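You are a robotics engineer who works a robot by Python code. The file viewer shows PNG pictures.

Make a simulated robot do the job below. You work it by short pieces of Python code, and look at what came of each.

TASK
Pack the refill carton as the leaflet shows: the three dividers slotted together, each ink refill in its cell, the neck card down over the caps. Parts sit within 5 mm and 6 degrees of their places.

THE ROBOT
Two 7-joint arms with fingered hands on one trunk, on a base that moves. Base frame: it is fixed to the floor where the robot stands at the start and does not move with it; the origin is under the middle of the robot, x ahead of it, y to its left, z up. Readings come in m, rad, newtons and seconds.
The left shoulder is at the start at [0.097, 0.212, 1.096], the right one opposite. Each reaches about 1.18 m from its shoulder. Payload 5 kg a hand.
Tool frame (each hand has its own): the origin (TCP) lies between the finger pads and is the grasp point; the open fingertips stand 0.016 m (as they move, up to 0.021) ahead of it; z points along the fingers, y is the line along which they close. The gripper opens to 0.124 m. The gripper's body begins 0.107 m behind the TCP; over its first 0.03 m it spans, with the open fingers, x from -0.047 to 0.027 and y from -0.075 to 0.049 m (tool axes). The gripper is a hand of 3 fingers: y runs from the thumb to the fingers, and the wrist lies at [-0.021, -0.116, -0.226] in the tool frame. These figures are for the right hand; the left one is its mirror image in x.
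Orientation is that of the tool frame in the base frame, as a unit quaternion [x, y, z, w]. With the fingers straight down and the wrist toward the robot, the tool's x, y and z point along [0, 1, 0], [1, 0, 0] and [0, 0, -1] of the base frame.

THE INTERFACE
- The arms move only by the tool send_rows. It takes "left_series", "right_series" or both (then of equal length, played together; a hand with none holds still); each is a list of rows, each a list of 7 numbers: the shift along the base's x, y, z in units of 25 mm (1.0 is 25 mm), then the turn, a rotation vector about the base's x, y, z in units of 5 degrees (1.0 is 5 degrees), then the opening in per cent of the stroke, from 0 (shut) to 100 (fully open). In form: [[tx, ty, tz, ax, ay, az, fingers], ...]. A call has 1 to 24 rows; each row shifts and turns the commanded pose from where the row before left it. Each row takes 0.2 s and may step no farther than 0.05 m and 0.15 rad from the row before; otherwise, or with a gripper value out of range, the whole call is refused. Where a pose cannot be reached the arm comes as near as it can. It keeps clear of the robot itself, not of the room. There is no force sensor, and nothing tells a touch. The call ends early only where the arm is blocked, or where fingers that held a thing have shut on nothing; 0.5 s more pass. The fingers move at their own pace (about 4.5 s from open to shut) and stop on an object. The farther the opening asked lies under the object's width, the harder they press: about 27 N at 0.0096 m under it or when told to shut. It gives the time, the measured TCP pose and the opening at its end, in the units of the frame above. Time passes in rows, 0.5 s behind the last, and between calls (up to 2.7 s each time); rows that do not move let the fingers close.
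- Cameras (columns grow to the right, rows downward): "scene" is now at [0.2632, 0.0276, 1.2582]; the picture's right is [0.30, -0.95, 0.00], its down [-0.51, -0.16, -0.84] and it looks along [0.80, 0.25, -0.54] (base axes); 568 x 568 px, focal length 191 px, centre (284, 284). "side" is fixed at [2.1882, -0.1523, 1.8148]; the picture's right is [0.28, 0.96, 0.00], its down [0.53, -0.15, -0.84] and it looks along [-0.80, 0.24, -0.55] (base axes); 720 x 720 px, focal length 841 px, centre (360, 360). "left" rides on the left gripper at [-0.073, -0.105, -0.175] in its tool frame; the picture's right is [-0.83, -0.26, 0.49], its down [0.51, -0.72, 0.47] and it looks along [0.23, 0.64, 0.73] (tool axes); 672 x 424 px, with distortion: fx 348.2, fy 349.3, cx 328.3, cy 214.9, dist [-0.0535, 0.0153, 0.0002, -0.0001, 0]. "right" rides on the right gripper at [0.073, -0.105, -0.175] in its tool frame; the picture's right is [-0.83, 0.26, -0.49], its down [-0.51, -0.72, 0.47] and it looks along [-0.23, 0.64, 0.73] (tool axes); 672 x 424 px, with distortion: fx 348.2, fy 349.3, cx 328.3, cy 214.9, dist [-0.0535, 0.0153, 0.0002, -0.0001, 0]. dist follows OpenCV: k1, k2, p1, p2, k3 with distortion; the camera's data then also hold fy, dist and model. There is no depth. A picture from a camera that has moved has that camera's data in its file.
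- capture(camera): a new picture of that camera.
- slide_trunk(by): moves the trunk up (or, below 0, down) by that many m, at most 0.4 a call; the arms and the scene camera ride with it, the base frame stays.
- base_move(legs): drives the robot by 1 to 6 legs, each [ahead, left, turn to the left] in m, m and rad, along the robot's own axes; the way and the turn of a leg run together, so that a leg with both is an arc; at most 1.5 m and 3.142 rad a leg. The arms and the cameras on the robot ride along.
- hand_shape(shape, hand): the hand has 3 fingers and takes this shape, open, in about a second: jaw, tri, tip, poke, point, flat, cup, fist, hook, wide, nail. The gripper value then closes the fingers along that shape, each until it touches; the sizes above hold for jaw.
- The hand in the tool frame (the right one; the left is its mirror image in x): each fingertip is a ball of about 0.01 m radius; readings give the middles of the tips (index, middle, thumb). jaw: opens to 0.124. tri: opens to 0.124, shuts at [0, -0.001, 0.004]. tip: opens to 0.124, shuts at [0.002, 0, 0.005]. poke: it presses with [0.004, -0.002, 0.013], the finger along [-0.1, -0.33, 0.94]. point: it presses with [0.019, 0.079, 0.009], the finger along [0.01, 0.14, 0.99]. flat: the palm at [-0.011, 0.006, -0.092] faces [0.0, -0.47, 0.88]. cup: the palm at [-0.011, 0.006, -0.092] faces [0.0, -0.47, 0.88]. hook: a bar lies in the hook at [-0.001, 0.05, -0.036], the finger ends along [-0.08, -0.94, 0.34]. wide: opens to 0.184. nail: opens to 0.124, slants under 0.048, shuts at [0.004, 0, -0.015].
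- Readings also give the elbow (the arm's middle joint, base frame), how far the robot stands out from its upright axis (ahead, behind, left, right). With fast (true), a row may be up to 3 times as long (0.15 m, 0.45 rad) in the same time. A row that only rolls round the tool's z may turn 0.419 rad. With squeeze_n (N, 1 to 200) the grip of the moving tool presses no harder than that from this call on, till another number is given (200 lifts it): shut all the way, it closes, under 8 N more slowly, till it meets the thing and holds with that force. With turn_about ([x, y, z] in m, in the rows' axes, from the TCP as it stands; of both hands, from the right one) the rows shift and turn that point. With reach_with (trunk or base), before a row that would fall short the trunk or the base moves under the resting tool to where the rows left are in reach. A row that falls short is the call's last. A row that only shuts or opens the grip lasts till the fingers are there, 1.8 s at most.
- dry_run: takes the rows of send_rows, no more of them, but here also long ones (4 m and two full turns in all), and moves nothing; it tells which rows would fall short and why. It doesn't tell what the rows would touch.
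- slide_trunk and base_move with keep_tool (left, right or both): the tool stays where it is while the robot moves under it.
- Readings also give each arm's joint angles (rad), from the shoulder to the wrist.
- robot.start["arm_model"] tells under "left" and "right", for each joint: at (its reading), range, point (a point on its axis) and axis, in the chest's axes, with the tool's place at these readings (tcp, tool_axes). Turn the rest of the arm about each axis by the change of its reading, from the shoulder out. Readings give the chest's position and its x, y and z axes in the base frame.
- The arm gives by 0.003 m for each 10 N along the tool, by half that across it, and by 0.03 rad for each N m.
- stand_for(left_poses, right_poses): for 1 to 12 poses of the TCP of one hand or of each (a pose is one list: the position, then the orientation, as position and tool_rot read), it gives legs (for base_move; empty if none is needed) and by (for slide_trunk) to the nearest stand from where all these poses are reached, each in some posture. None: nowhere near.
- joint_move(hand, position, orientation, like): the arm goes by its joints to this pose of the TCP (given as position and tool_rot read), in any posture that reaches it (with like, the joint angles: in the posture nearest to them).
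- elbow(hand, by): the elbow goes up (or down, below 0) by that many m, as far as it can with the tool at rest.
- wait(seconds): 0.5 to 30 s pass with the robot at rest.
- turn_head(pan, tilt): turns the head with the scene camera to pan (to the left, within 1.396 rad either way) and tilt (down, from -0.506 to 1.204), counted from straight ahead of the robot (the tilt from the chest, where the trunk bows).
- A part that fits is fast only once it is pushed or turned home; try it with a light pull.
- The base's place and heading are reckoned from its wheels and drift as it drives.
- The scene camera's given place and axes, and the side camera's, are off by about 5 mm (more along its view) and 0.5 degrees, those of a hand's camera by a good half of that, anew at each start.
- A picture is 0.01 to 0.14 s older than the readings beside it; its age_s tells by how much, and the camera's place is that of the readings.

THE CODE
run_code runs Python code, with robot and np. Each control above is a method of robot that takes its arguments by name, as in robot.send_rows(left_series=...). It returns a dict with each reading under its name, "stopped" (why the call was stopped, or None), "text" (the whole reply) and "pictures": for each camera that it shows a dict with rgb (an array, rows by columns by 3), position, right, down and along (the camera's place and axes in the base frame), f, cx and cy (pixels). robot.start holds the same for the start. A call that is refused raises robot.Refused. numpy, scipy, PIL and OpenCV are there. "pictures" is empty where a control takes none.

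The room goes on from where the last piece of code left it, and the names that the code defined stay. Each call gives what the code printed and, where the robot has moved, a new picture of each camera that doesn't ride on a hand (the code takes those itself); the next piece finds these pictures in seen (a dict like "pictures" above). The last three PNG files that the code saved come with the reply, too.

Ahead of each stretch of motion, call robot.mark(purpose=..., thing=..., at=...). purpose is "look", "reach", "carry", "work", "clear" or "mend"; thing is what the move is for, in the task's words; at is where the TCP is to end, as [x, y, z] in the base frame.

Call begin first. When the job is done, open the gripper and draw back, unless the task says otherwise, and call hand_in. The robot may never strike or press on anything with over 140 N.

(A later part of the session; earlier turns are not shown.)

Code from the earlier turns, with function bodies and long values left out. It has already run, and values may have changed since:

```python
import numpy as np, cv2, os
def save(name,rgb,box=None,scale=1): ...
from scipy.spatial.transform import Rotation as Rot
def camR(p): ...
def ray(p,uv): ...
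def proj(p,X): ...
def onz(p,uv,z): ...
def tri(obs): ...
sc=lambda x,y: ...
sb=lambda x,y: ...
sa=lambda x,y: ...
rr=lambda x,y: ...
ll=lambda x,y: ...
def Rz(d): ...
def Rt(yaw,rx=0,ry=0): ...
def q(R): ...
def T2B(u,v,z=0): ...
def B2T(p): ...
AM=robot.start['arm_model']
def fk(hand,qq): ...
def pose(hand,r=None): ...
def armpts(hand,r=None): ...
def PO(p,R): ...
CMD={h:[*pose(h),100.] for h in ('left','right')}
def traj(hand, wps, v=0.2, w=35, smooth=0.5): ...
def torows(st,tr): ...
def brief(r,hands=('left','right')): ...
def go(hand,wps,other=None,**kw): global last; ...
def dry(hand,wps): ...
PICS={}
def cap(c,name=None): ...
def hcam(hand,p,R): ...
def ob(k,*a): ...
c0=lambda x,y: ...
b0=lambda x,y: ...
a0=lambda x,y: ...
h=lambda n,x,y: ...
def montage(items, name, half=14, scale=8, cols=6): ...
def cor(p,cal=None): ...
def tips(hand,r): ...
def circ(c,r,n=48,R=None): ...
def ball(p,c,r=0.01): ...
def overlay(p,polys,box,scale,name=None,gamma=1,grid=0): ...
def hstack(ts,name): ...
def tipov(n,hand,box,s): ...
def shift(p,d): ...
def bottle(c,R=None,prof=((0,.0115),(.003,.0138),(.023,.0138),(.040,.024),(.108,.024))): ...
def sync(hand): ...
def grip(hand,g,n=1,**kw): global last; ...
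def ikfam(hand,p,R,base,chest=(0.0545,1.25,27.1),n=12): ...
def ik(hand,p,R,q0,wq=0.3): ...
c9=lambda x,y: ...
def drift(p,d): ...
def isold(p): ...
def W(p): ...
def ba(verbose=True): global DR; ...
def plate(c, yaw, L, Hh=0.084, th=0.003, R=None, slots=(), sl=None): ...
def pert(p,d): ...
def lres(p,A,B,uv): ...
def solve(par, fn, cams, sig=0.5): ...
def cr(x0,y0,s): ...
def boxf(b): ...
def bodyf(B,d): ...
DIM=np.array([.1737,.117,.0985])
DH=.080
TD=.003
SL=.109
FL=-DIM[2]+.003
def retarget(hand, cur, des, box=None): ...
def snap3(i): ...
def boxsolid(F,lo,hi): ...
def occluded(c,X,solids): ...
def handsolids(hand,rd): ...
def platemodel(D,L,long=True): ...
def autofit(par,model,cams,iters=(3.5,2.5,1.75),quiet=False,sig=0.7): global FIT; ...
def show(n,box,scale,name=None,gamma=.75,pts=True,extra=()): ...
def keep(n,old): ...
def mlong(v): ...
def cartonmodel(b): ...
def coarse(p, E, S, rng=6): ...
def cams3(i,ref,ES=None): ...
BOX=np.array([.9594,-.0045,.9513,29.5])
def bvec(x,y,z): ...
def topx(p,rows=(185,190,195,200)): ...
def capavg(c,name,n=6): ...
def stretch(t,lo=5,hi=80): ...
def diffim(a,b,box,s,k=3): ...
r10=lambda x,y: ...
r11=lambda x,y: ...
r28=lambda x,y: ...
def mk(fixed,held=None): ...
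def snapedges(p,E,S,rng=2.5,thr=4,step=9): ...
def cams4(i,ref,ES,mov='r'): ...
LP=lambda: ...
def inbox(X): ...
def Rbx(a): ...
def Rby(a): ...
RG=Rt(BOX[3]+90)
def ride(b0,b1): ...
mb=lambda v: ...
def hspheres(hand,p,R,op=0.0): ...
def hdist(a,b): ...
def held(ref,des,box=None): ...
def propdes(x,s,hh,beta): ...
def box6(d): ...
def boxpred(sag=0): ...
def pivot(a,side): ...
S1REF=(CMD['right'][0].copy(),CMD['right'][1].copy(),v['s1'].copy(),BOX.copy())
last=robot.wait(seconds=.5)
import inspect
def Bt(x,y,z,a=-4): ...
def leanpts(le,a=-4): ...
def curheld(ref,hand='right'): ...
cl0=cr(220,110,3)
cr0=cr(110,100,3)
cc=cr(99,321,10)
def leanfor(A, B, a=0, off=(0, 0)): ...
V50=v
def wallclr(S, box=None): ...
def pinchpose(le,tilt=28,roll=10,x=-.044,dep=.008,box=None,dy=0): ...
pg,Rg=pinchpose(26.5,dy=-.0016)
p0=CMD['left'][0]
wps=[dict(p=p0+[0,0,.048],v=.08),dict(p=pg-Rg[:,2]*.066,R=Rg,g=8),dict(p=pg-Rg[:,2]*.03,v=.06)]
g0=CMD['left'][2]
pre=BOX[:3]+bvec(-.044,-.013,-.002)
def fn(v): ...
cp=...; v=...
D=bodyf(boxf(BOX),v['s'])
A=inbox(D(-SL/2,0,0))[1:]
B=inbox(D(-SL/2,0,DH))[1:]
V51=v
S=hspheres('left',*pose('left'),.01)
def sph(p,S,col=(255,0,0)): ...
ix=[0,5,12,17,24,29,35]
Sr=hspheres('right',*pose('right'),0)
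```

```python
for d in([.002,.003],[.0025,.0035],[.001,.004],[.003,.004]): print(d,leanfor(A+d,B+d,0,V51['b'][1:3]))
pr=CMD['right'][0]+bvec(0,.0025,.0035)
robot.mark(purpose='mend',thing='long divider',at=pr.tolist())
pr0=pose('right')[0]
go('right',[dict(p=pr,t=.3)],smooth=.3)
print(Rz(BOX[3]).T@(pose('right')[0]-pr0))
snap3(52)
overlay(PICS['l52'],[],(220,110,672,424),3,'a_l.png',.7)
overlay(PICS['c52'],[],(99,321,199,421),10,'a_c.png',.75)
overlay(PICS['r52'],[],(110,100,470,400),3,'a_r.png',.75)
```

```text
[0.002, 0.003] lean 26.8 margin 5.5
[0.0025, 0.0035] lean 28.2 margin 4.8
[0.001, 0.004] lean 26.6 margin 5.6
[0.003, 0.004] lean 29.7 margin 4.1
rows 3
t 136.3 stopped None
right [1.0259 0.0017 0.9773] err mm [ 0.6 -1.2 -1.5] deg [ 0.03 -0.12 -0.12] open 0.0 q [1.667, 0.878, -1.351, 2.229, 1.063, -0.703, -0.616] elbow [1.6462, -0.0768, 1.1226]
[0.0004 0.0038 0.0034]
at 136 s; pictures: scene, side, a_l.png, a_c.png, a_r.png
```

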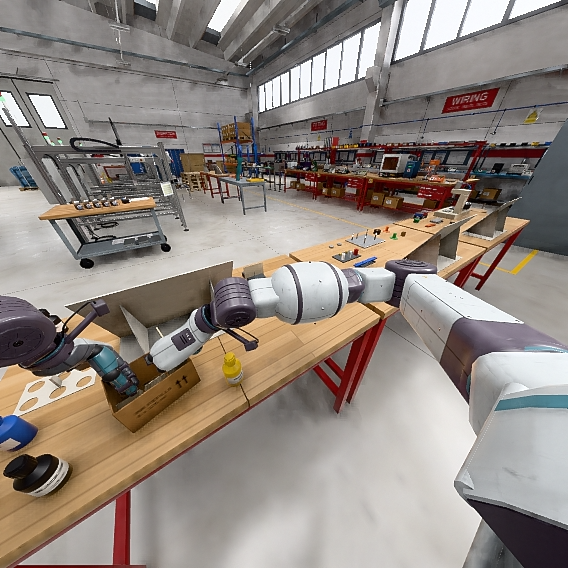

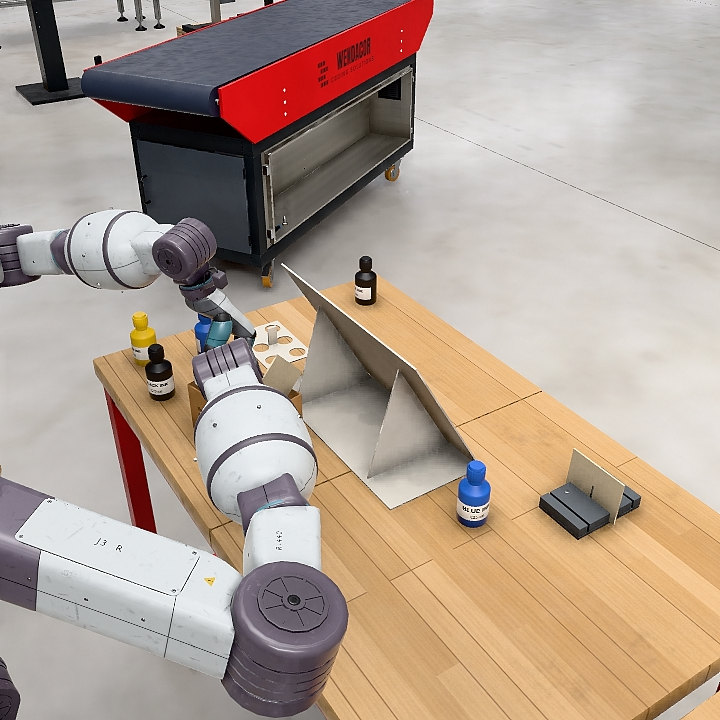

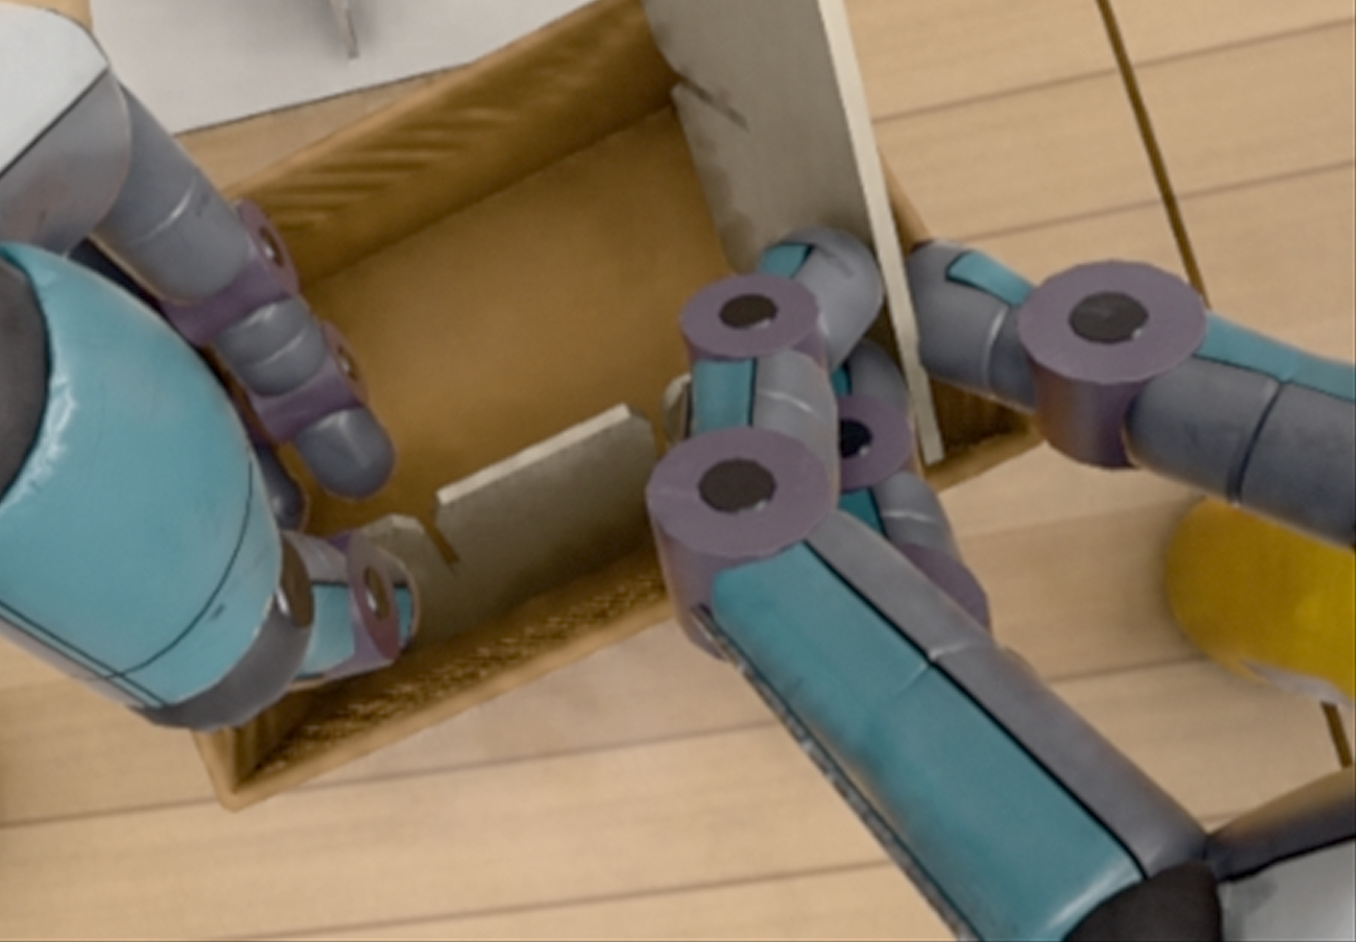

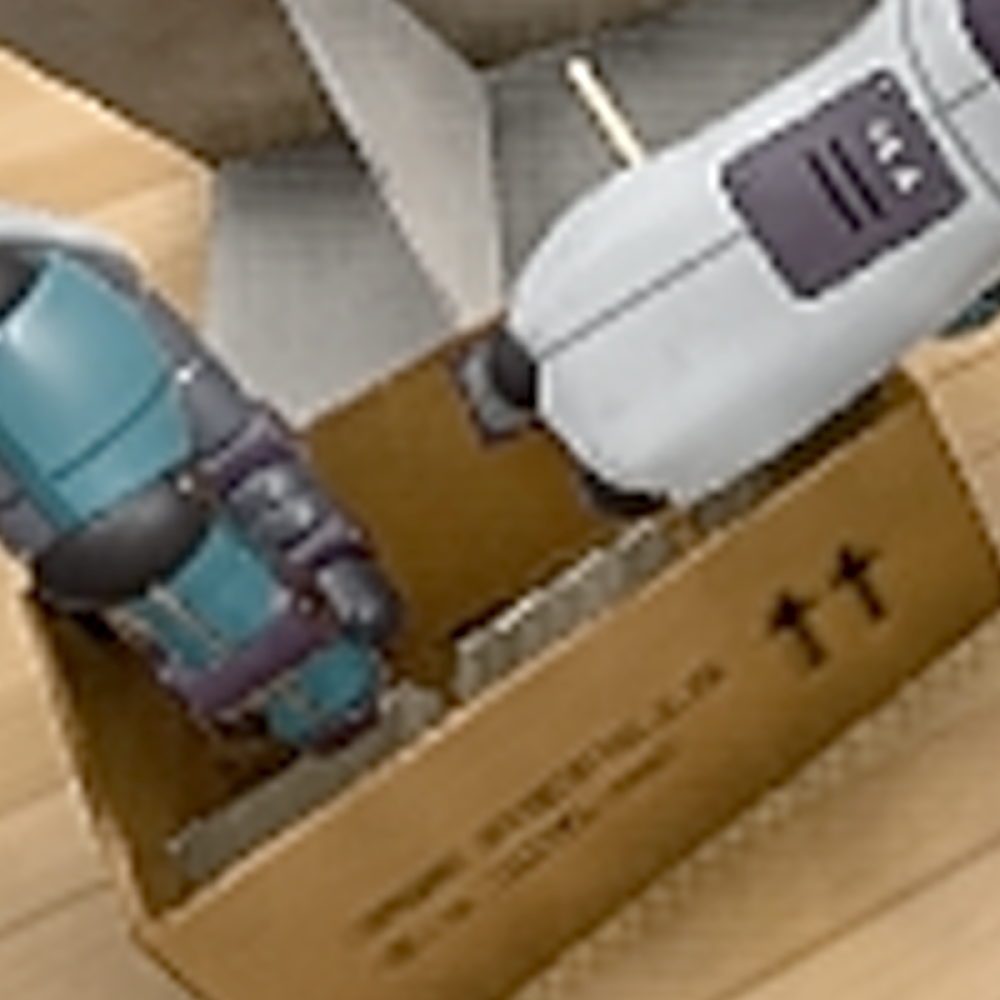

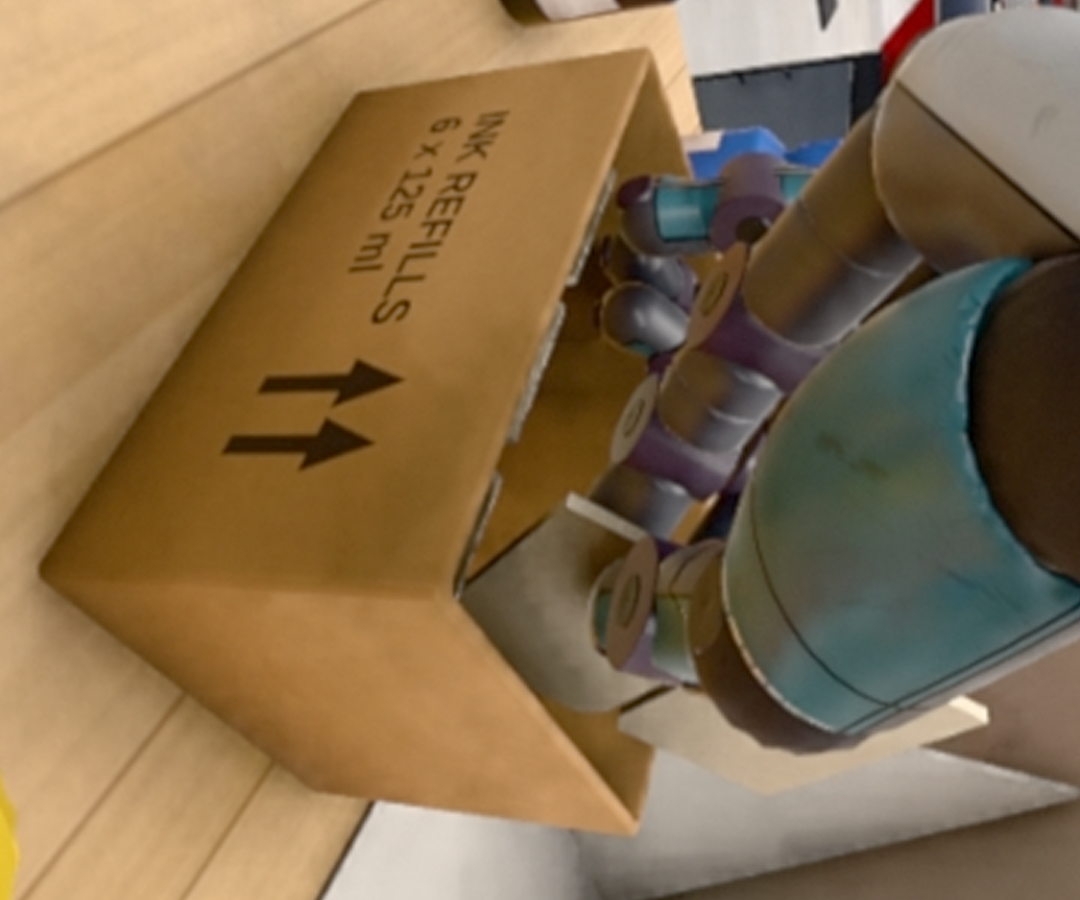

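```python
def fn(v):
    b=v['b']; Rc=Rot.from_euler('xyz',b[3:],degrees=True).as_matrix()
    C=lambda x,y,z: BOX[:3]+bvec(*(b[:3]+Rc@(np.array([x,y,z]))))
    a=np.radians(v['le']); y0=-.0555+.003*np.cos(a)+v['dy']
    T=lambda x,t=0: C(x+v['dx'],y0+.08*np.sin(a)-t*np.cos(a),FL+.08*np.cos(a)+t*np.sin(a))
    A,Wd,Hh=DIM/[2,2,1]
    return [('l',C(-A,-Wd,0),cl0(227,812)),('l',(C(-A,-Wd,0),C(A,-Wd,0)),cl0(990,469)),('l',(C(-A,-Wd,0),C(A,-Wd,0)),cl0(640,631)),('l',(C(-A,Wd,0),C(A,Wd,0)),cl0(560,17)),('l',(C(-A,Wd,0),C(A,Wd,0)),cl0(300,148)),
     ('l',(C(-A,.0555,FL),C(A,.0555,FL)),cl0(600,144)),('l',(C(A,-Wd,0),C(A,Wd,0)),cl0(922,217)),
     ('l',T(-.0225),cl0(436,493)),('l',T(.0225),cl0(625,402)),('l',T(-.0225,.003),cl0(442,506)),('l',T(.0225,.003),cl0(632,416)),
     ('r',C(A,Wd,0),cr0(638,835)),('r',C(-A,-Wd,0),cr0(648,47)),('r',C(-A,-Wd,-Hh),cr0(358,92)),('r',C(A,-Wd,-Hh),cr0(38,573)),('r',C(A,Wd,-Hh),cr0(311,790)),('r',C(A,-Wd,0),cr0(445,596)),
     ('r',T(-.0225),cr0(567,305)),('r',T(.0345),cr0(504,476)),
     ('c',C(-A,Wd,0),cc(15,595)),('c',C(-A,-Wd,0),cc(133,942)),('c',C(A,-Wd,0),cc(922,388)),('c',(T(0,.0015),T(.02,.0015)),cc(550,583))]
v,cp=solve(dict(b=(np.r_[0,0,0,0.,0,0],np.r_[.004,.004,.001,.05,.05,1]),le=(27.,5),dx=(0.,.001),dy=(0.,.0005)),fn,dict(l=(W('l52'),.0003,.1),r=(W('r52'),.003,.3),c=(W('c52'),.003,.2)))
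V52=v; BOX0=BOX.copy()
BOX=np.r_[BOX0[:3]+Rz(BOX0[3])@v['b'][:3],BOX0[3]+v['b'][5]]; print(BOX)
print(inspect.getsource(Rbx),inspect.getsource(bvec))
RG=Rt(BOX[3]+89.7)
pg,Rg=pinchpose(v['le'],tilt=26,roll=10,x=-.044,dep=.009)
print(inbox(pg),wallclr(hspheres('left',pg,Rg,.01)),inbox(pose('left')[0]),[inbox(t).round(4) for t in tips('left',last)])
# where do the real tips project?
p=W('l52'); overlay(p,sph(p,np.c_[tips('left',last),[.0095,.0095,.0105]]),(280,200,400,320),8,'a_l.png',.7)
```

```text
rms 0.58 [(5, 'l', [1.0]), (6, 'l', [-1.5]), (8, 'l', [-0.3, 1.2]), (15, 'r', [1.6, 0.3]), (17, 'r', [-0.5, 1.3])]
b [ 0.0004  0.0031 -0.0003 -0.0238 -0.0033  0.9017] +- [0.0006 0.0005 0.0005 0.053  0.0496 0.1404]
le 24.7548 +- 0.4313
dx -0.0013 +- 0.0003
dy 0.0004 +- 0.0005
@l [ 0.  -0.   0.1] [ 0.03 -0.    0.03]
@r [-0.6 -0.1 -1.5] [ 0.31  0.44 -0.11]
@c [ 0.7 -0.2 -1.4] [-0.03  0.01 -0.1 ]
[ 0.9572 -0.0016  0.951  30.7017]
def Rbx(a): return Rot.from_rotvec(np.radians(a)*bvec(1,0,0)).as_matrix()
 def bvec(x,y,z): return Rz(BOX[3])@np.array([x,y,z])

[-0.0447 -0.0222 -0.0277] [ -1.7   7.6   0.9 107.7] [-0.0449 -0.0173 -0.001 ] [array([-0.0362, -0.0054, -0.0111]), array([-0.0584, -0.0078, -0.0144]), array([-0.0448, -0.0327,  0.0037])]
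at 136 s; pictures: a_l.png
```

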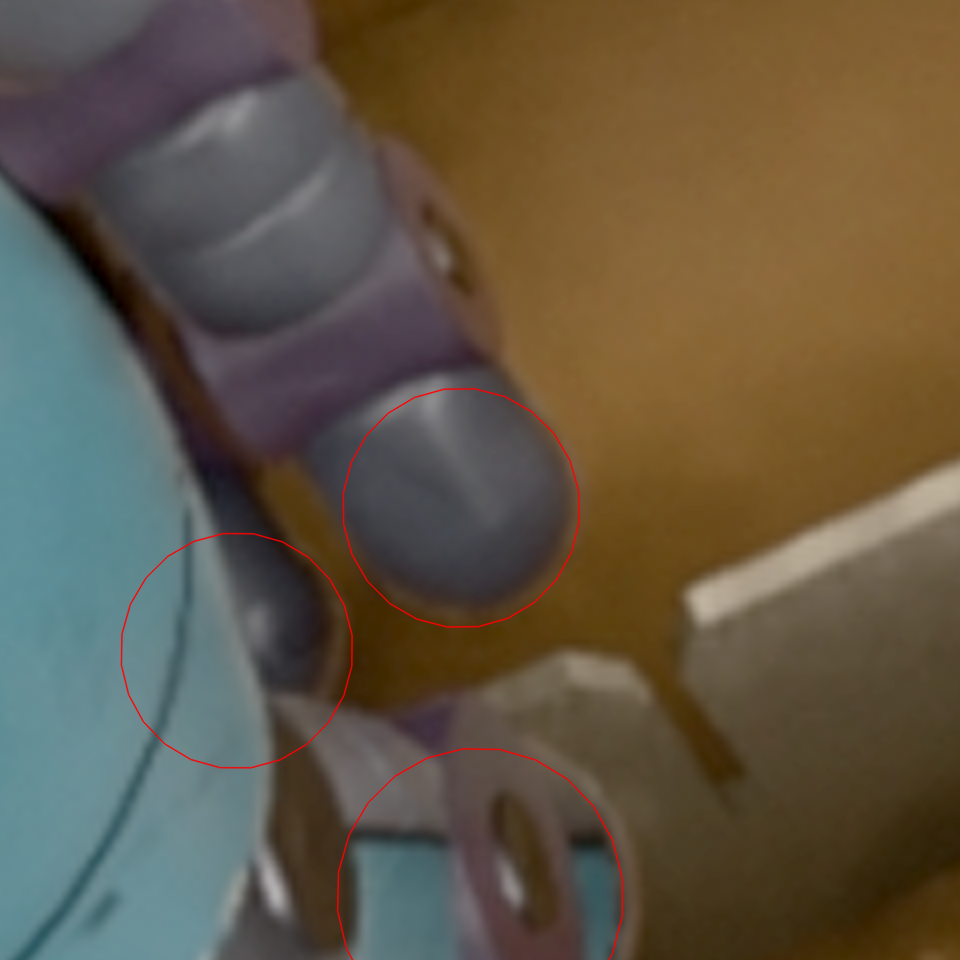

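```python
pg,Rg=pinchpose(25.,tilt=27.5,roll=10,x=-.0445,dep=.009)
err=pose('left')[0]-CMD['left'][0]; pc=pg-0.75*err
robot.mark(purpose='mend',thing='long divider',at=pg.tolist())
go('left',[dict(p=pc-Rg[:,2]*.019,R=Rg,v=.04),dict(p=pc,v=.03)],smooth=.3)
print(inbox(pose('left')[0]),inbox(pg))
snap3(53)
overlay(PICS['l53'],[],(220,110,672,424),3,'a_l.png',.7)
overlay(PICS['c53'],[],(99,321,199,421),10,'a_c.png',.75)
overlay(PICS['r53'],[],(110,100,470,400),3,'a_r.png',.75)
```

```text
rows 7
t 138.2 stopped None
left [ 0.931  -0.0435  0.923 ] err mm [ 2.  -1.3  0.4] deg [ 0.45  0.08 -0.17] open 0.0083 q [1.522, 0.85, -1.091, 2.073, 1.161, -1.607, 1.428] elbow [0.5869, -0.398, 1.0821]
[-0.0439 -0.0226 -0.028 ] [-0.0452 -0.0219 -0.0279]
at 138 s; pictures: scene, side, a_l.png, a_c.png, a_r.png
```

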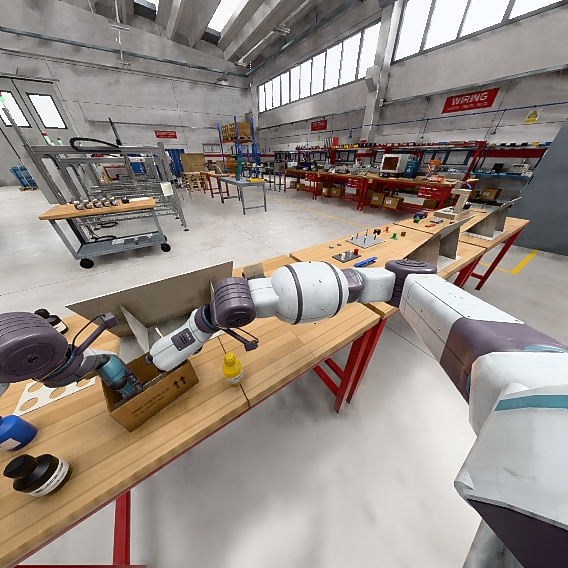

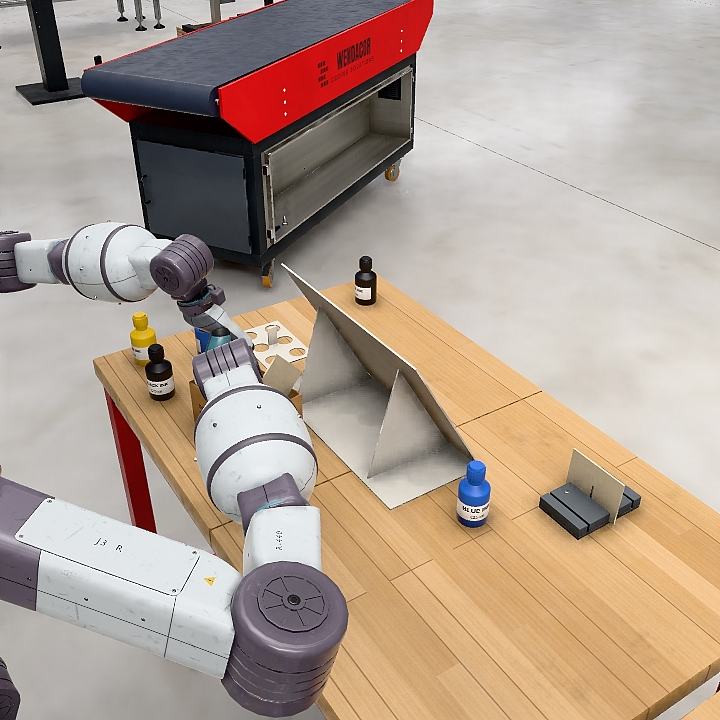

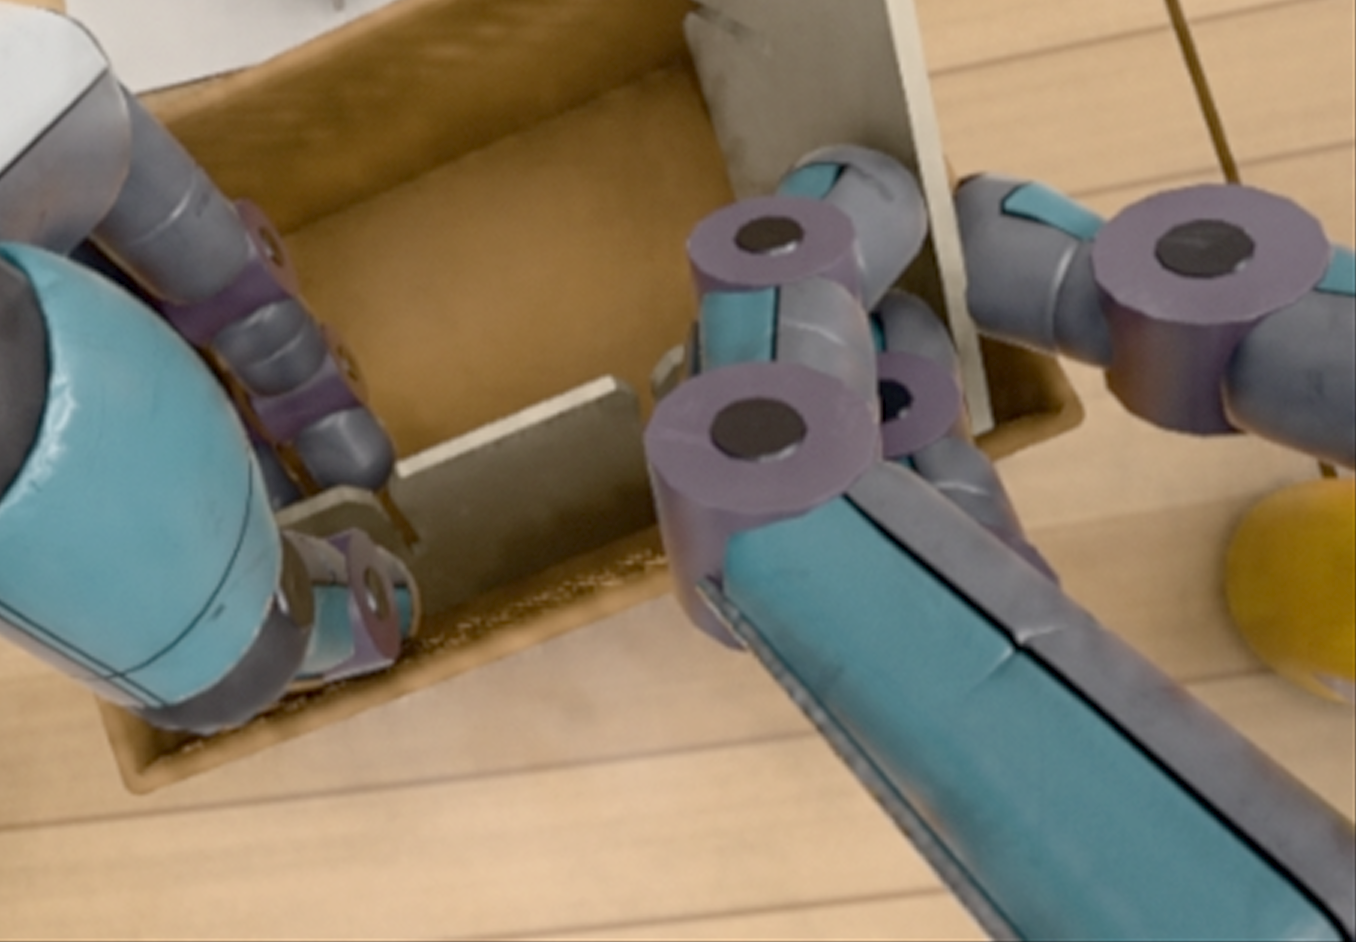

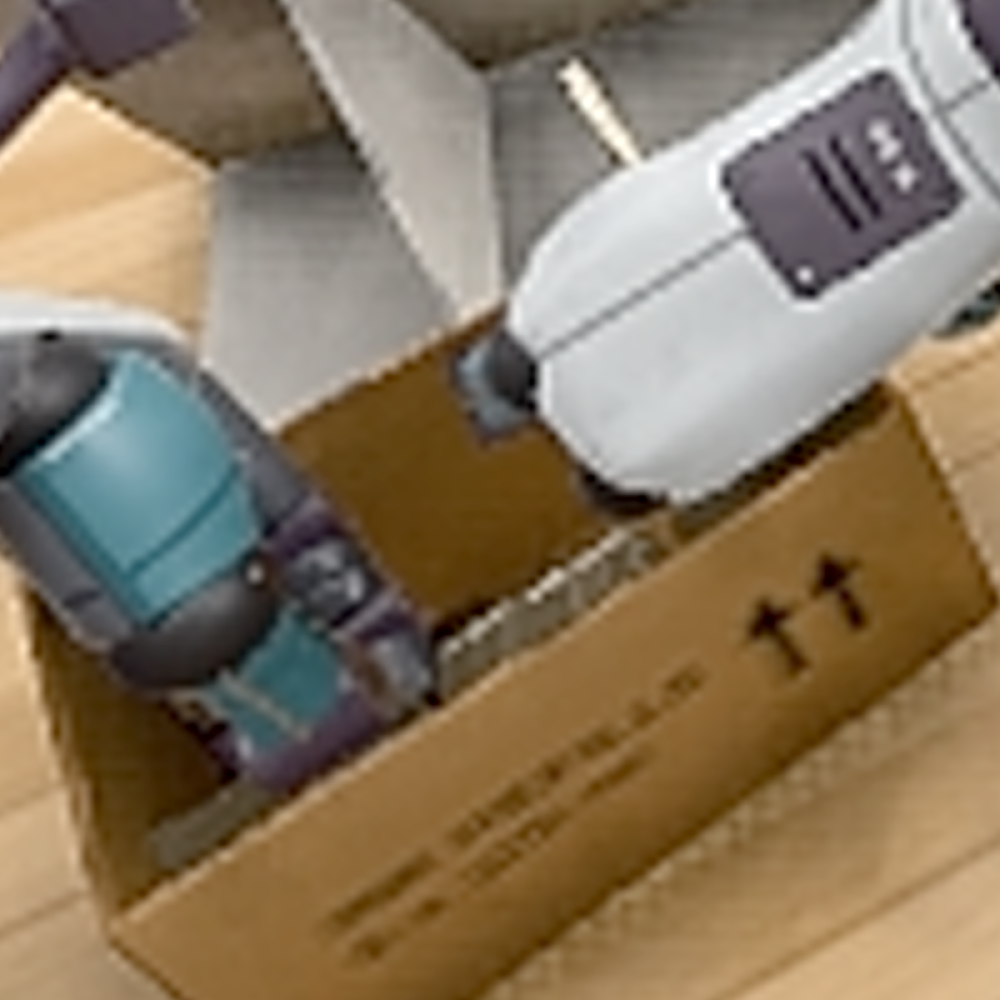

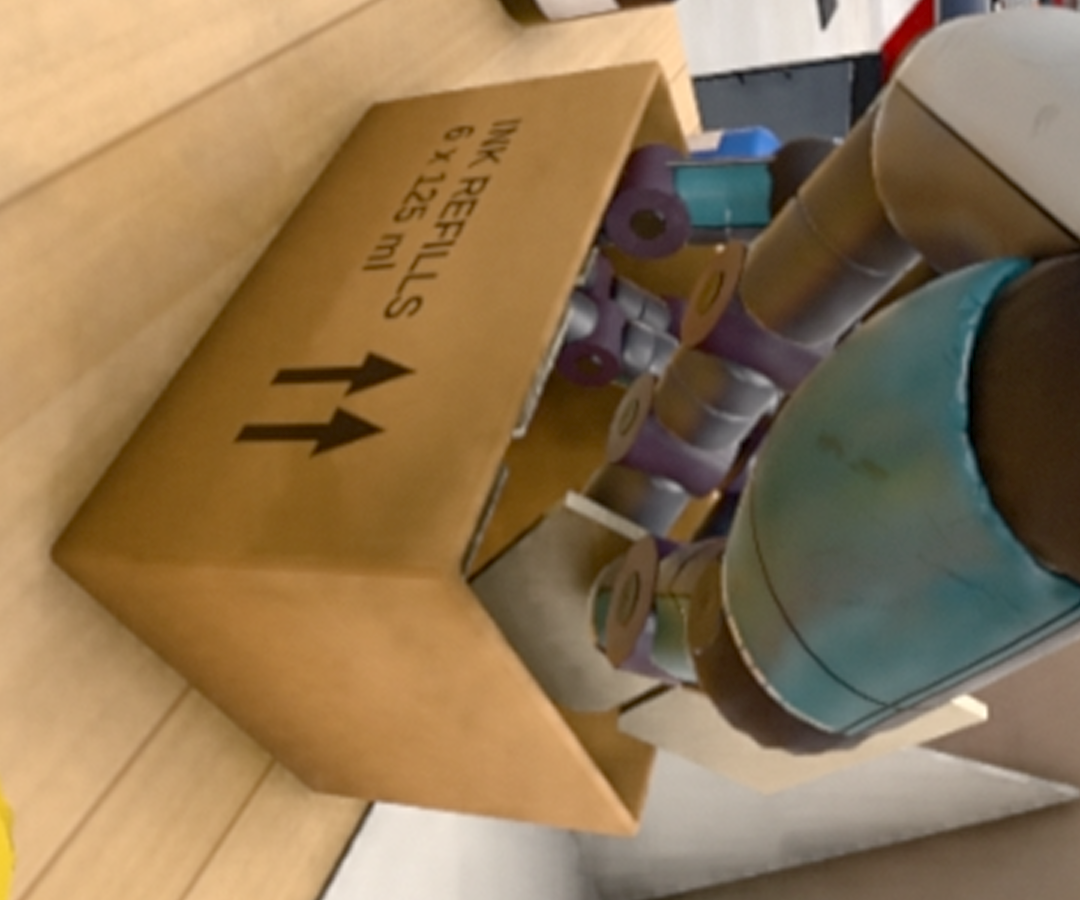

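```python
grip('left',0,1,squeeze_n=16)
snap3(54)
overlay(PICS['l54'],[],(220,110,672,424),3,'a_l.png',.7)
overlay(PICS['c54'],[],(99,321,199,421),10,'a_c.png',.75)
overlay(PICS['r54'],[],(110,100,470,400),3,'a_r.png',.75)
```

```text
t 139.2 stopped None
left [ 0.9311 -0.0435  0.923 ] err mm [ 2.1 -1.3  0.4] deg [ 0.42  0.19 -0.19] open 0.0008 q [1.522, 0.85, -1.091, 2.073, 1.161, -1.607, 1.428] elbow [0.5869, -0.398, 1.0821]
[[-0.0092, 0.0088, 0.0052], [0.016, 0.0101, 0.005], [-0.0015, -0.0093, 0.0037]]
at 139 s; pictures: scene, side, a_l.png, a_c.png, a_r.png
```

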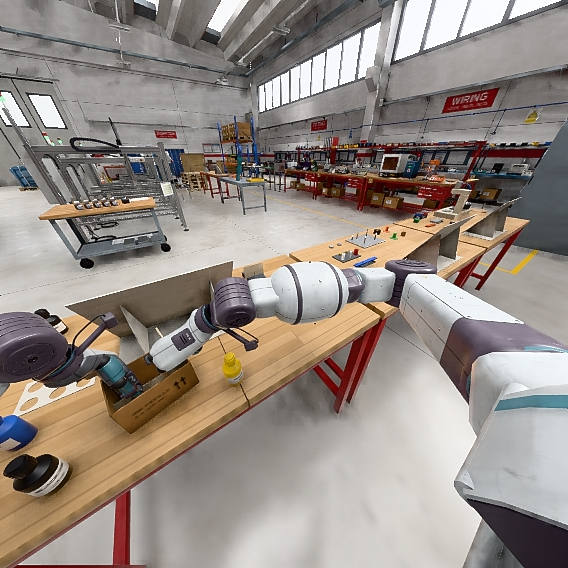

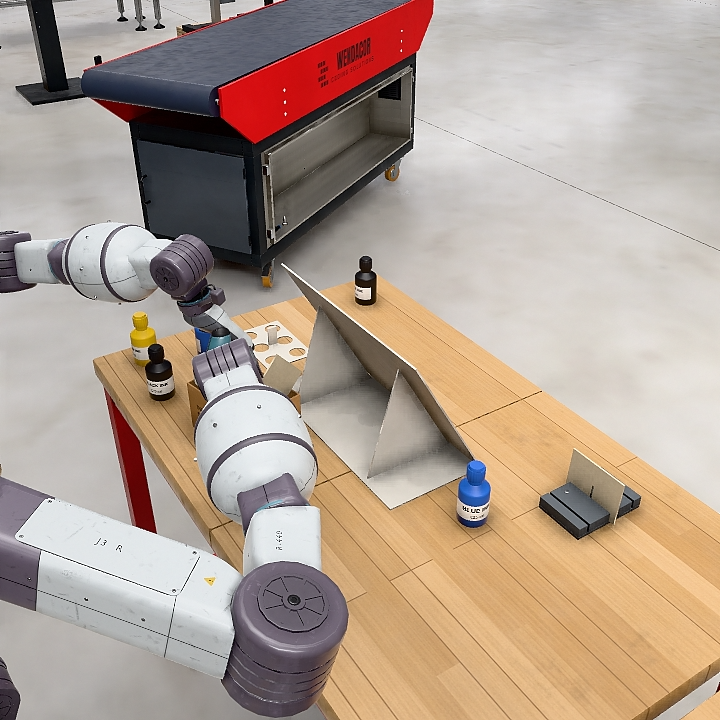

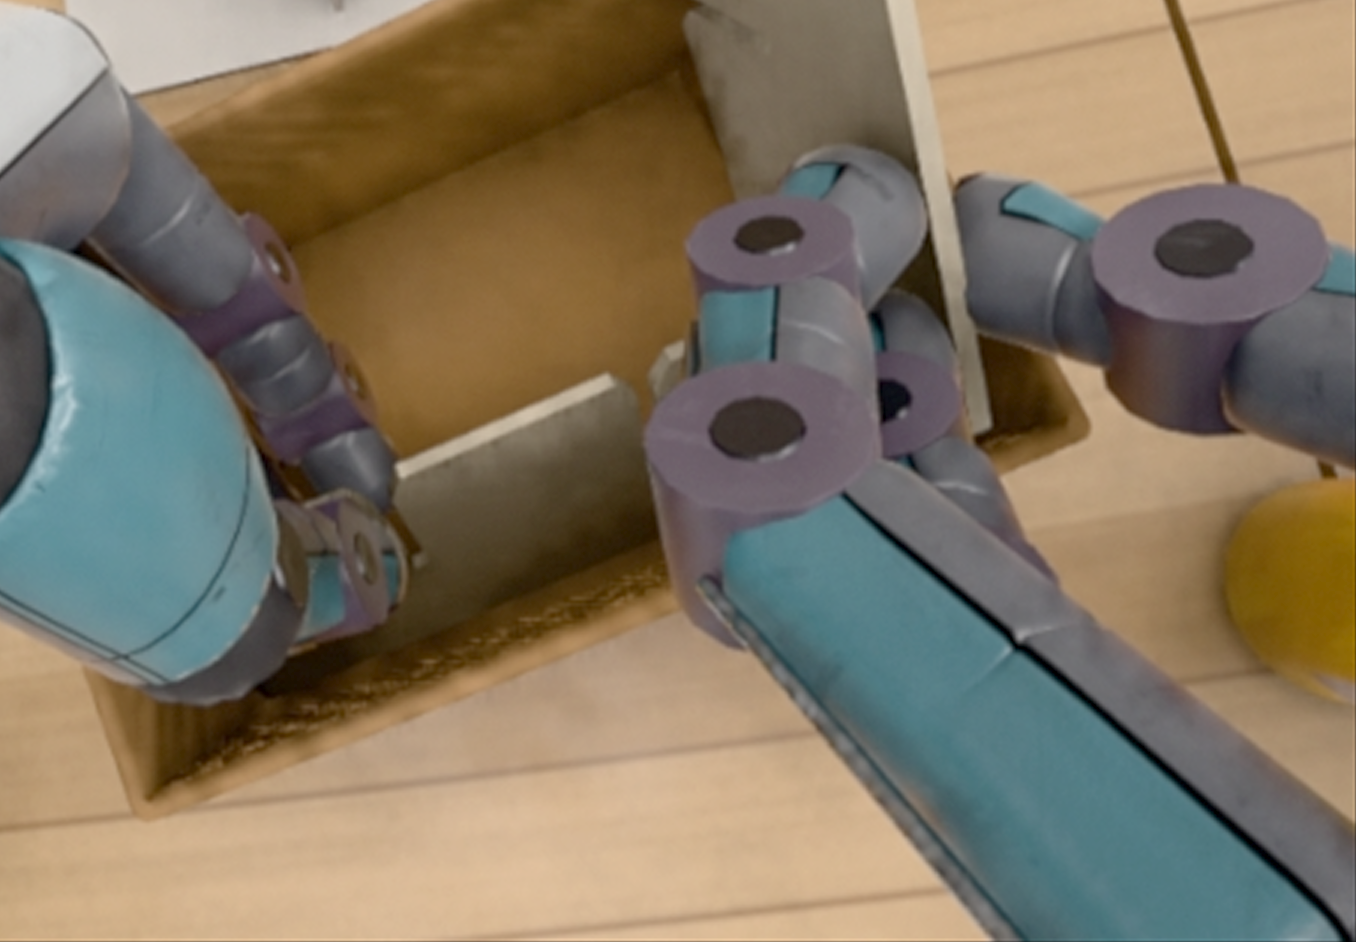

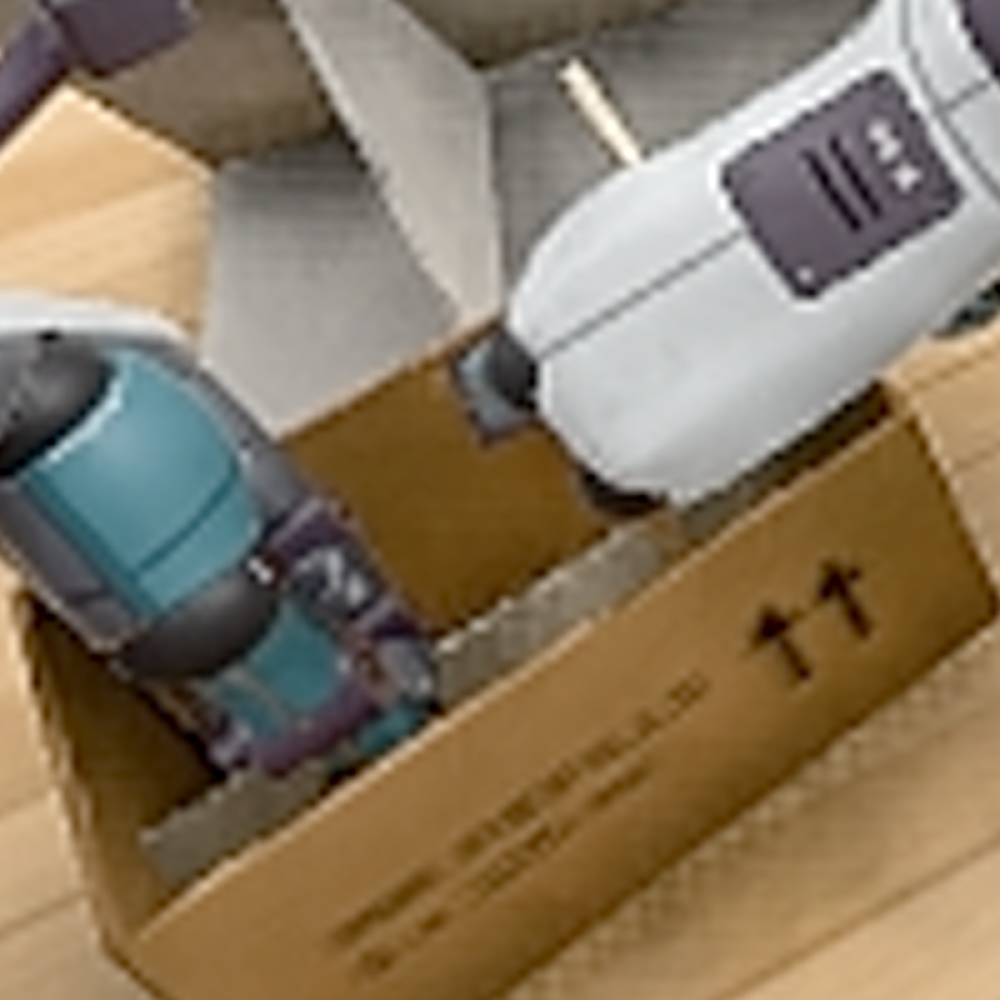

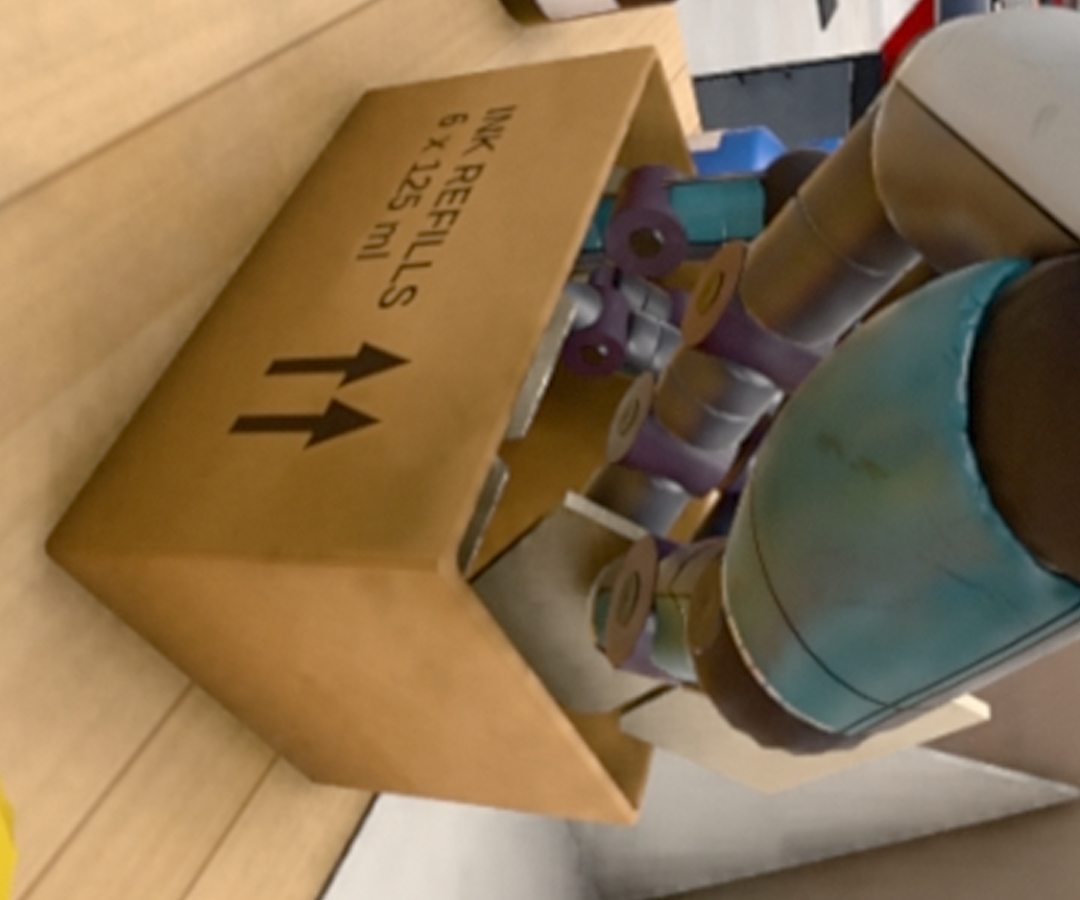

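```python
def fn(v):
    C=boxf(v['box']); D=bodyf(C,v['s1']); G=bodyf(C,v['long']); l=SL/2;e=TD/2
    A,Wd,Hh=DIM/[2,2,1]
    return [('l',C(-A,-Wd,0),cl0(140,823)),('l',C(A,-Wd,0),cl0(1090,433)),('l',(C(-A,-Wd,0),C(A,-Wd,0)),cl0(640,627)),('l',(C(-A,Wd,0),C(A,Wd,0)),cl0(400,10)),('l',(C(-A,Wd,0),C(A,Wd,0)),cl0(250,88)),
     ('l',(C(-A,.0555,FL),C(A,.0555,FL)),cl0(500,152)),('l',C(.0839,.0555,FL),cl0(677,67)),
     ('l',G(-.0225,e,DH),cl0(393,463)),('l',G(.0225,e,DH),cl0(608,372)),('l',G(-.0225,-e,DH),cl0(399,477)),('l',G(.0225,-e,DH),cl0(615,386)),('l',G(.0345,e,DH),cl0(662,349)),('l',G(-.0285,-e,.04),cl0(422,567)),
     ('r',C(A,Wd,0),cr0(635,824)),('r',C(-A,-Wd,0),cr0(653,44)),('r',C(-A,-Wd,-Hh),cr0(364,92)),('r',C(A,-Wd,-Hh),cr0(45,548)),('r',C(A,Wd,-Hh),cr0(313,780)),('r',C(A,-Wd,0),cr0(447,567)),
     ('r',G(.0225,e,DH),cr0(522,437)),('r',G(.0345,e,DH),cr0(510,467)),
     ('r',D(-l,-e,DH),cr0(563,506)),('r',D(-l,e,DH),cr0(568,491)),('r',D(l,-e,DH),cr0(989,721)),('r',D(l,e,DH),cr0(990,707)),('r',D(l,-e,0),cr0(771,795)),
     ('l',D(-l,e,DH),cl0(975,435)),('l',D(-l,-e,DH),cl0(994,429)),('l',(D(l,e,DH),D(-l,e,DH)),cl0(888,20)),('l',(D(l,-e,DH),D(-l,-e,DH)),cl0(915,20)),('l',D(-.006,e,0),cl0(683,20)),('l',(D(l,e,0),D(-l,e,0)),cl0(728,180)),
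     ('c',C(-A,Wd,0),cc(2,592)),('c',C(-A,-Wd,0),cc(110,958)),('c',C(A,-Wd,0),cc(910,408))]
v,cp=solve(dict(box=(BOX,np.r_[.006,.006,.0007,1.5]),long=(np.r_[0,-.054,FL+.0007,-28,0,0],np.r_[.001,.001,.0007,4,.5,1]),s1=(V51['s'],np.r_[.006,.006,.006,3,4,3])),fn,dict(l=(W('l54'),.0005,.1),r=(W('r54'),.002,.3),c=(W('c54'),.003,.2)))
V54=v; BOX=v['box'].copy(); RG=Rt(BOX[3]+89.7)
LREF=(*pose('left'),v['long'].copy(),BOX.copy())
print(curheld(S1REF))
S1REF=(*pose('right'),v['s1'].copy(),BOX.copy())
pl,Rl=held(LREF,[0,0,FL+.002,0,0,0]); print(inbox(pl),Rot.from_matrix(Rz(BOX[3]).T@Rl@RG.T@Rz(BOX[3])).as_euler('xyz',degrees=True),ik('left',pl,Rl,last['left_joint angles']),wallclr(hspheres('left',pl,Rl)))
for z in(.01,-.015,-.04,-.06,-.075,FL):
    pr,Rr=held(S1REF,[.0285,0,z,0,0,90]); print(z,inbox(pr),hdist(hspheres('left',pl,Rl),hspheres('right',pr,Rr)),wallclr(hspheres('right',pr,Rr)),ik('right',pr,Rr,last['right_joint angles']))
```

```text
rms 0.71 [(0, 'l', [-1.4, 0.4]), (2, 'l', [1.6]), (3, 'l', [-1.9]), (6, 'l', [-0.3, 1.0]), (20, 'r', [-0.7, 2.7]), (28, 'l', [1.0])]
box [ 0.9528 -0.0036  0.9502 29.5377] +- [0.0007 0.0007 0.0006 0.1393]
long [ -0.0001  -0.0544  -0.0929 -26.7999   0.2853  -0.5021] +- [0.0005 0.0008 0.0006 0.6593 0.4013 0.3307]
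s1 [  0.0662   0.0433  -0.0099  -2.6508 -41.084   92.1568] +- [0.0003 0.0003 0.0004 0.322  0.2322 0.2613]
@l [ 0.2 -0.   0.4] [-0.13  0.08  0.02]
@r [-2.4  0.3 -0.7] [0.23 0.15 0.07]
@c [-0.6 -0.1 -1.2] [-0.05  0.02 -0.07]
[  0.069    0.0406  -0.0102  -0.3758 -40.5188  89.8153]
[-0.039  -0.0028 -0.0215] [ -0.2623 -10.9616   1.2078] (array([ 1.42,  0.88, -1.09,  2.28,  0.63, -1.57,  1.51]), np.float64(0.0), array([-0.06, -0.14,  1.06]), array([0.34, 0.02, 1.15])) [  6.6   5.5   9.9 102.2]
0.01 [ 0.0291 -0.0319  0.0868] (np.float64(0.014), 8, 2) [ 72.7  98.  120.2  81.1] (array([ 1.9 ,  0.64, -1.35,  1.87,  1.86, -1.11, -0.6 ]), np.float64(0.0), array([ 0.97, -0.01,  1.19]), array([0.57, 0.18, 1.25]))
-0.015 [ 0.0291 -0.0319  0.0618] (np.float64(0.013), 8, 2) [ 48.3  80.4 101.8  60.1] (array([ 1.86,  0.64, -1.35,  1.87,  1.83, -1.1 , -0.62]), np.float64(0.0), array([ 0.97, -0.01,  1.17]), array([0.57, 0.18, 1.23]))
-0.04 [ 0.0291 -0.0319  0.0368] (np.float64(0.018), 8, 3) [24.8 67.  84.4 41.5] (array([ 1.81,  0.64, -1.35,  1.87,  1.8 , -1.09, -0.63]), np.float64(0.0), array([ 0.97, -0.02,  1.15]), array([0.57, 0.18, 1.2 ]))
-0.06 [ 0.0291 -0.0319  0.0168] (np.float64(0.019), 5, 2) [ 8.7 60.9 73.3 26.9] (array([ 1.78,  0.64, -1.35,  1.86,  1.77, -1.08, -0.64]), np.float64(0.0), array([ 0.97, -0.02,  1.14]), array([0.57, 0.18, 1.18]))
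-0.075 [ 0.0291 -0.0319  0.0018] (np.float64(0.016), 5, 2) [ 4.3 58.8 67.1 17.1] (array([ 1.76,  0.64, -1.35,  1.86,  1.75, -1.07, -0.65]), np.float64(0.0), array([ 0.97, -0.02,  1.13]), array([0.57, 0.18, 1.17]))
-0.0955 [ 0.0291 -0.0319 -0.0187] (np.float64(0.012), 4, 2) [ 2.6 56.1 62.8  6.9] (array([ 1.72,  0.64, -1.35,  1.85,  1.73, -1.06, -0.67]), np.float64(0.0), array([ 0.96, -0.03,  1.12]), array([0.57, 0.18, 1.15]))
at 139 s; pictures: none, as the robot has not moved
```

```python
def bodyof(ref,p,R):
    p0,R0,cur,b0=ref; A=R@R0.T
    c=p+A@(b0[:3]+Rz(b0[3])@cur[:3]-p0); Rm=Rz(BOX[3]).T@A@Rz(b0[3])@Rot.from_euler('xyz',cur[3:],degrees=True).as_matrix()
    return np.r_[Rz(BOX[3]).T@(c-BOX[:3]),Rot.from_matrix(Rm).as_euler('xyz',degrees=True)]
def HW(ref,des,**k):
    p,R=held(ref,des); return dict(p=p,R=R,**k)
# free-hanging tilt of the short one as measured before it touched anything
s=V54['s1'].copy(); s[[0,3,5]]=[.0675,-1.3,90.8]; S1REF=(*pose('right'),s,BOX.copy())
wr=[dict(p=CMD['right'][0]+[0,0,.052],t=.7),HW(S1REF,[.06,.022,.028,0,-20,90],t=.7),HW(S1REF,[.042,0,.012,0,0,90],t=.7),HW(S1REF,[.0305,0,.005,0,0,90],t=.5)]
wl=[dict(t=.45),HW(LREF,[0,-.047,FL+.005,-24,0,0],t=.35),HW(LREF,[0,-.024,FL+.005,-12,0,0],t=.55),HW(LREF,[0,0,FL+.003,0,0,0],t=.6)]
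tr=traj('right',wr); tl=traj('left',wl); tl+=[tl[-1]]*(len(tr)-len(tl))
for (p,R,g),(p2,R2,g2) in zip(tr,tl):
    D=bodyf(boxf(BOX),bodyof(S1REF,p,R)); S2=hspheres('left',p2,R2)
    print((inbox(D(-SL/2,0,0))*1000).round(),(inbox(D(SL/2,0,0))*1000).round(),(bodyof(LREF,p2,R2)*[1000,1000,1000,1,1,1]).round(1),hdist(S2,hspheres('right',p,R))[0],wallclr(S2))
dry('right',wr); dry('left',wl)
```

```text
[ 68.   3. -41.] [67. 86. 31.] [ -1.3 -52.6 -93.1 -27.3   0.3  -0.3] 0.047 [  2.9   7.9   4.  103. ]
[ 68.   3. -33.] [67. 86. 39.] [ -1.3 -52.6 -93.1 -27.3   0.3  -0.3] 0.048 [  2.9   7.9   4.  103. ]
[ 68.   3. -20.] [67. 86. 52.] [ -1.2 -52.3 -93.  -27.1   0.3  -0.3] 0.043 [  2.9   8.    4.2 102.9]
[68.  3. -6.] [67. 86. 66.] [ -0.9 -51.1 -92.4 -26.4   0.2  -0.2] 0.033 [  2.9   8.6   4.8 102.8]
[67.  0.  3.] [66. 85. 72.] [ -0.5 -48.1 -91.6 -24.7   0.1  -0.1] 0.022 [  3.1  10.    5.5 102.5]
[66. -6.  7.] [65. 83. 69.] [ -0.1 -42.9 -91.  -21.8   0.   -0. ] 0.01 [  3.8  10.9   5.9 102.3]
[ 63. -15.   7.] [63. 80. 60.] [ -0.  -35.8 -90.9 -18.1   0.   -0. ] -0.001 [  4.8  11.3   7.3 102.2]
[ 61. -24.   8.] [61. 76. 51.] [ -0.  -28.  -91.  -14.1   0.   -0. ] -0.002 [  6.   10.9   8.  102.2]
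[ 57. -32.   9.] [57. 72. 41.] [ -0.  -20.2 -91.3 -10.1   0.   -0. ] -0.008 [  7.    9.9   8.3 102.2]
[ 53. -40.   9.] [53. 67. 32.] [ -0.  -12.6 -91.8  -6.3   0.   -0. ] -0.002 [  7.    8.4   8.9 102.2]
[ 48. -47.  10.] [48. 62. 22.] [ -0.   -5.8 -92.3  -2.9   0.   -0. ] 0.012 [  7.1   6.8   9.6 102.2]
[ 43. -52.  10.] [43. 57. 15.] [ -0.   -1.5 -92.5  -0.8   0.   -0. ] 0.023 [  7.4   5.8  10.1 102.2]
[ 38. -54.   9.] [38. 55. 10.] [  0.   -0.  -92.5   0.    0.    0. ] 0.022 [  7.2   5.5  10.3 102.2]
[ 34. -55.   7.] [34. 54.  7.] [  0.   -0.  -92.5   0.    0.    0. ] 0.017 [  7.2   5.5  10.3 102.2]
[ 31. -54.   6.] [31. 55.  6.] [  0.   -0.  -92.5   0.    0.    0. ] 0.015 [  7.2   5.5  10.3 102.2]
[ 30. -54.   5.] [30. 55.  5.] [  0.   -0.  -92.5   0.    0.    0. ] 0.014 [  7.2   5.5  10.3 102.2]
every row is in reach
right fingertips at the last pose, as now bent (base frame): [[0.991, -0.03, 1.027], [0.977, -0.008, 1.028], [1.003, -0.013, 1.028]]
every row is in reach
left fingertips at the last pose, as now bent (base frame): [[0.925, -0.014, 0.927], [0.903, -0.026, 0.923], [0.926, -0.034, 0.927]]
at 139 s; pictures: scene, side
```

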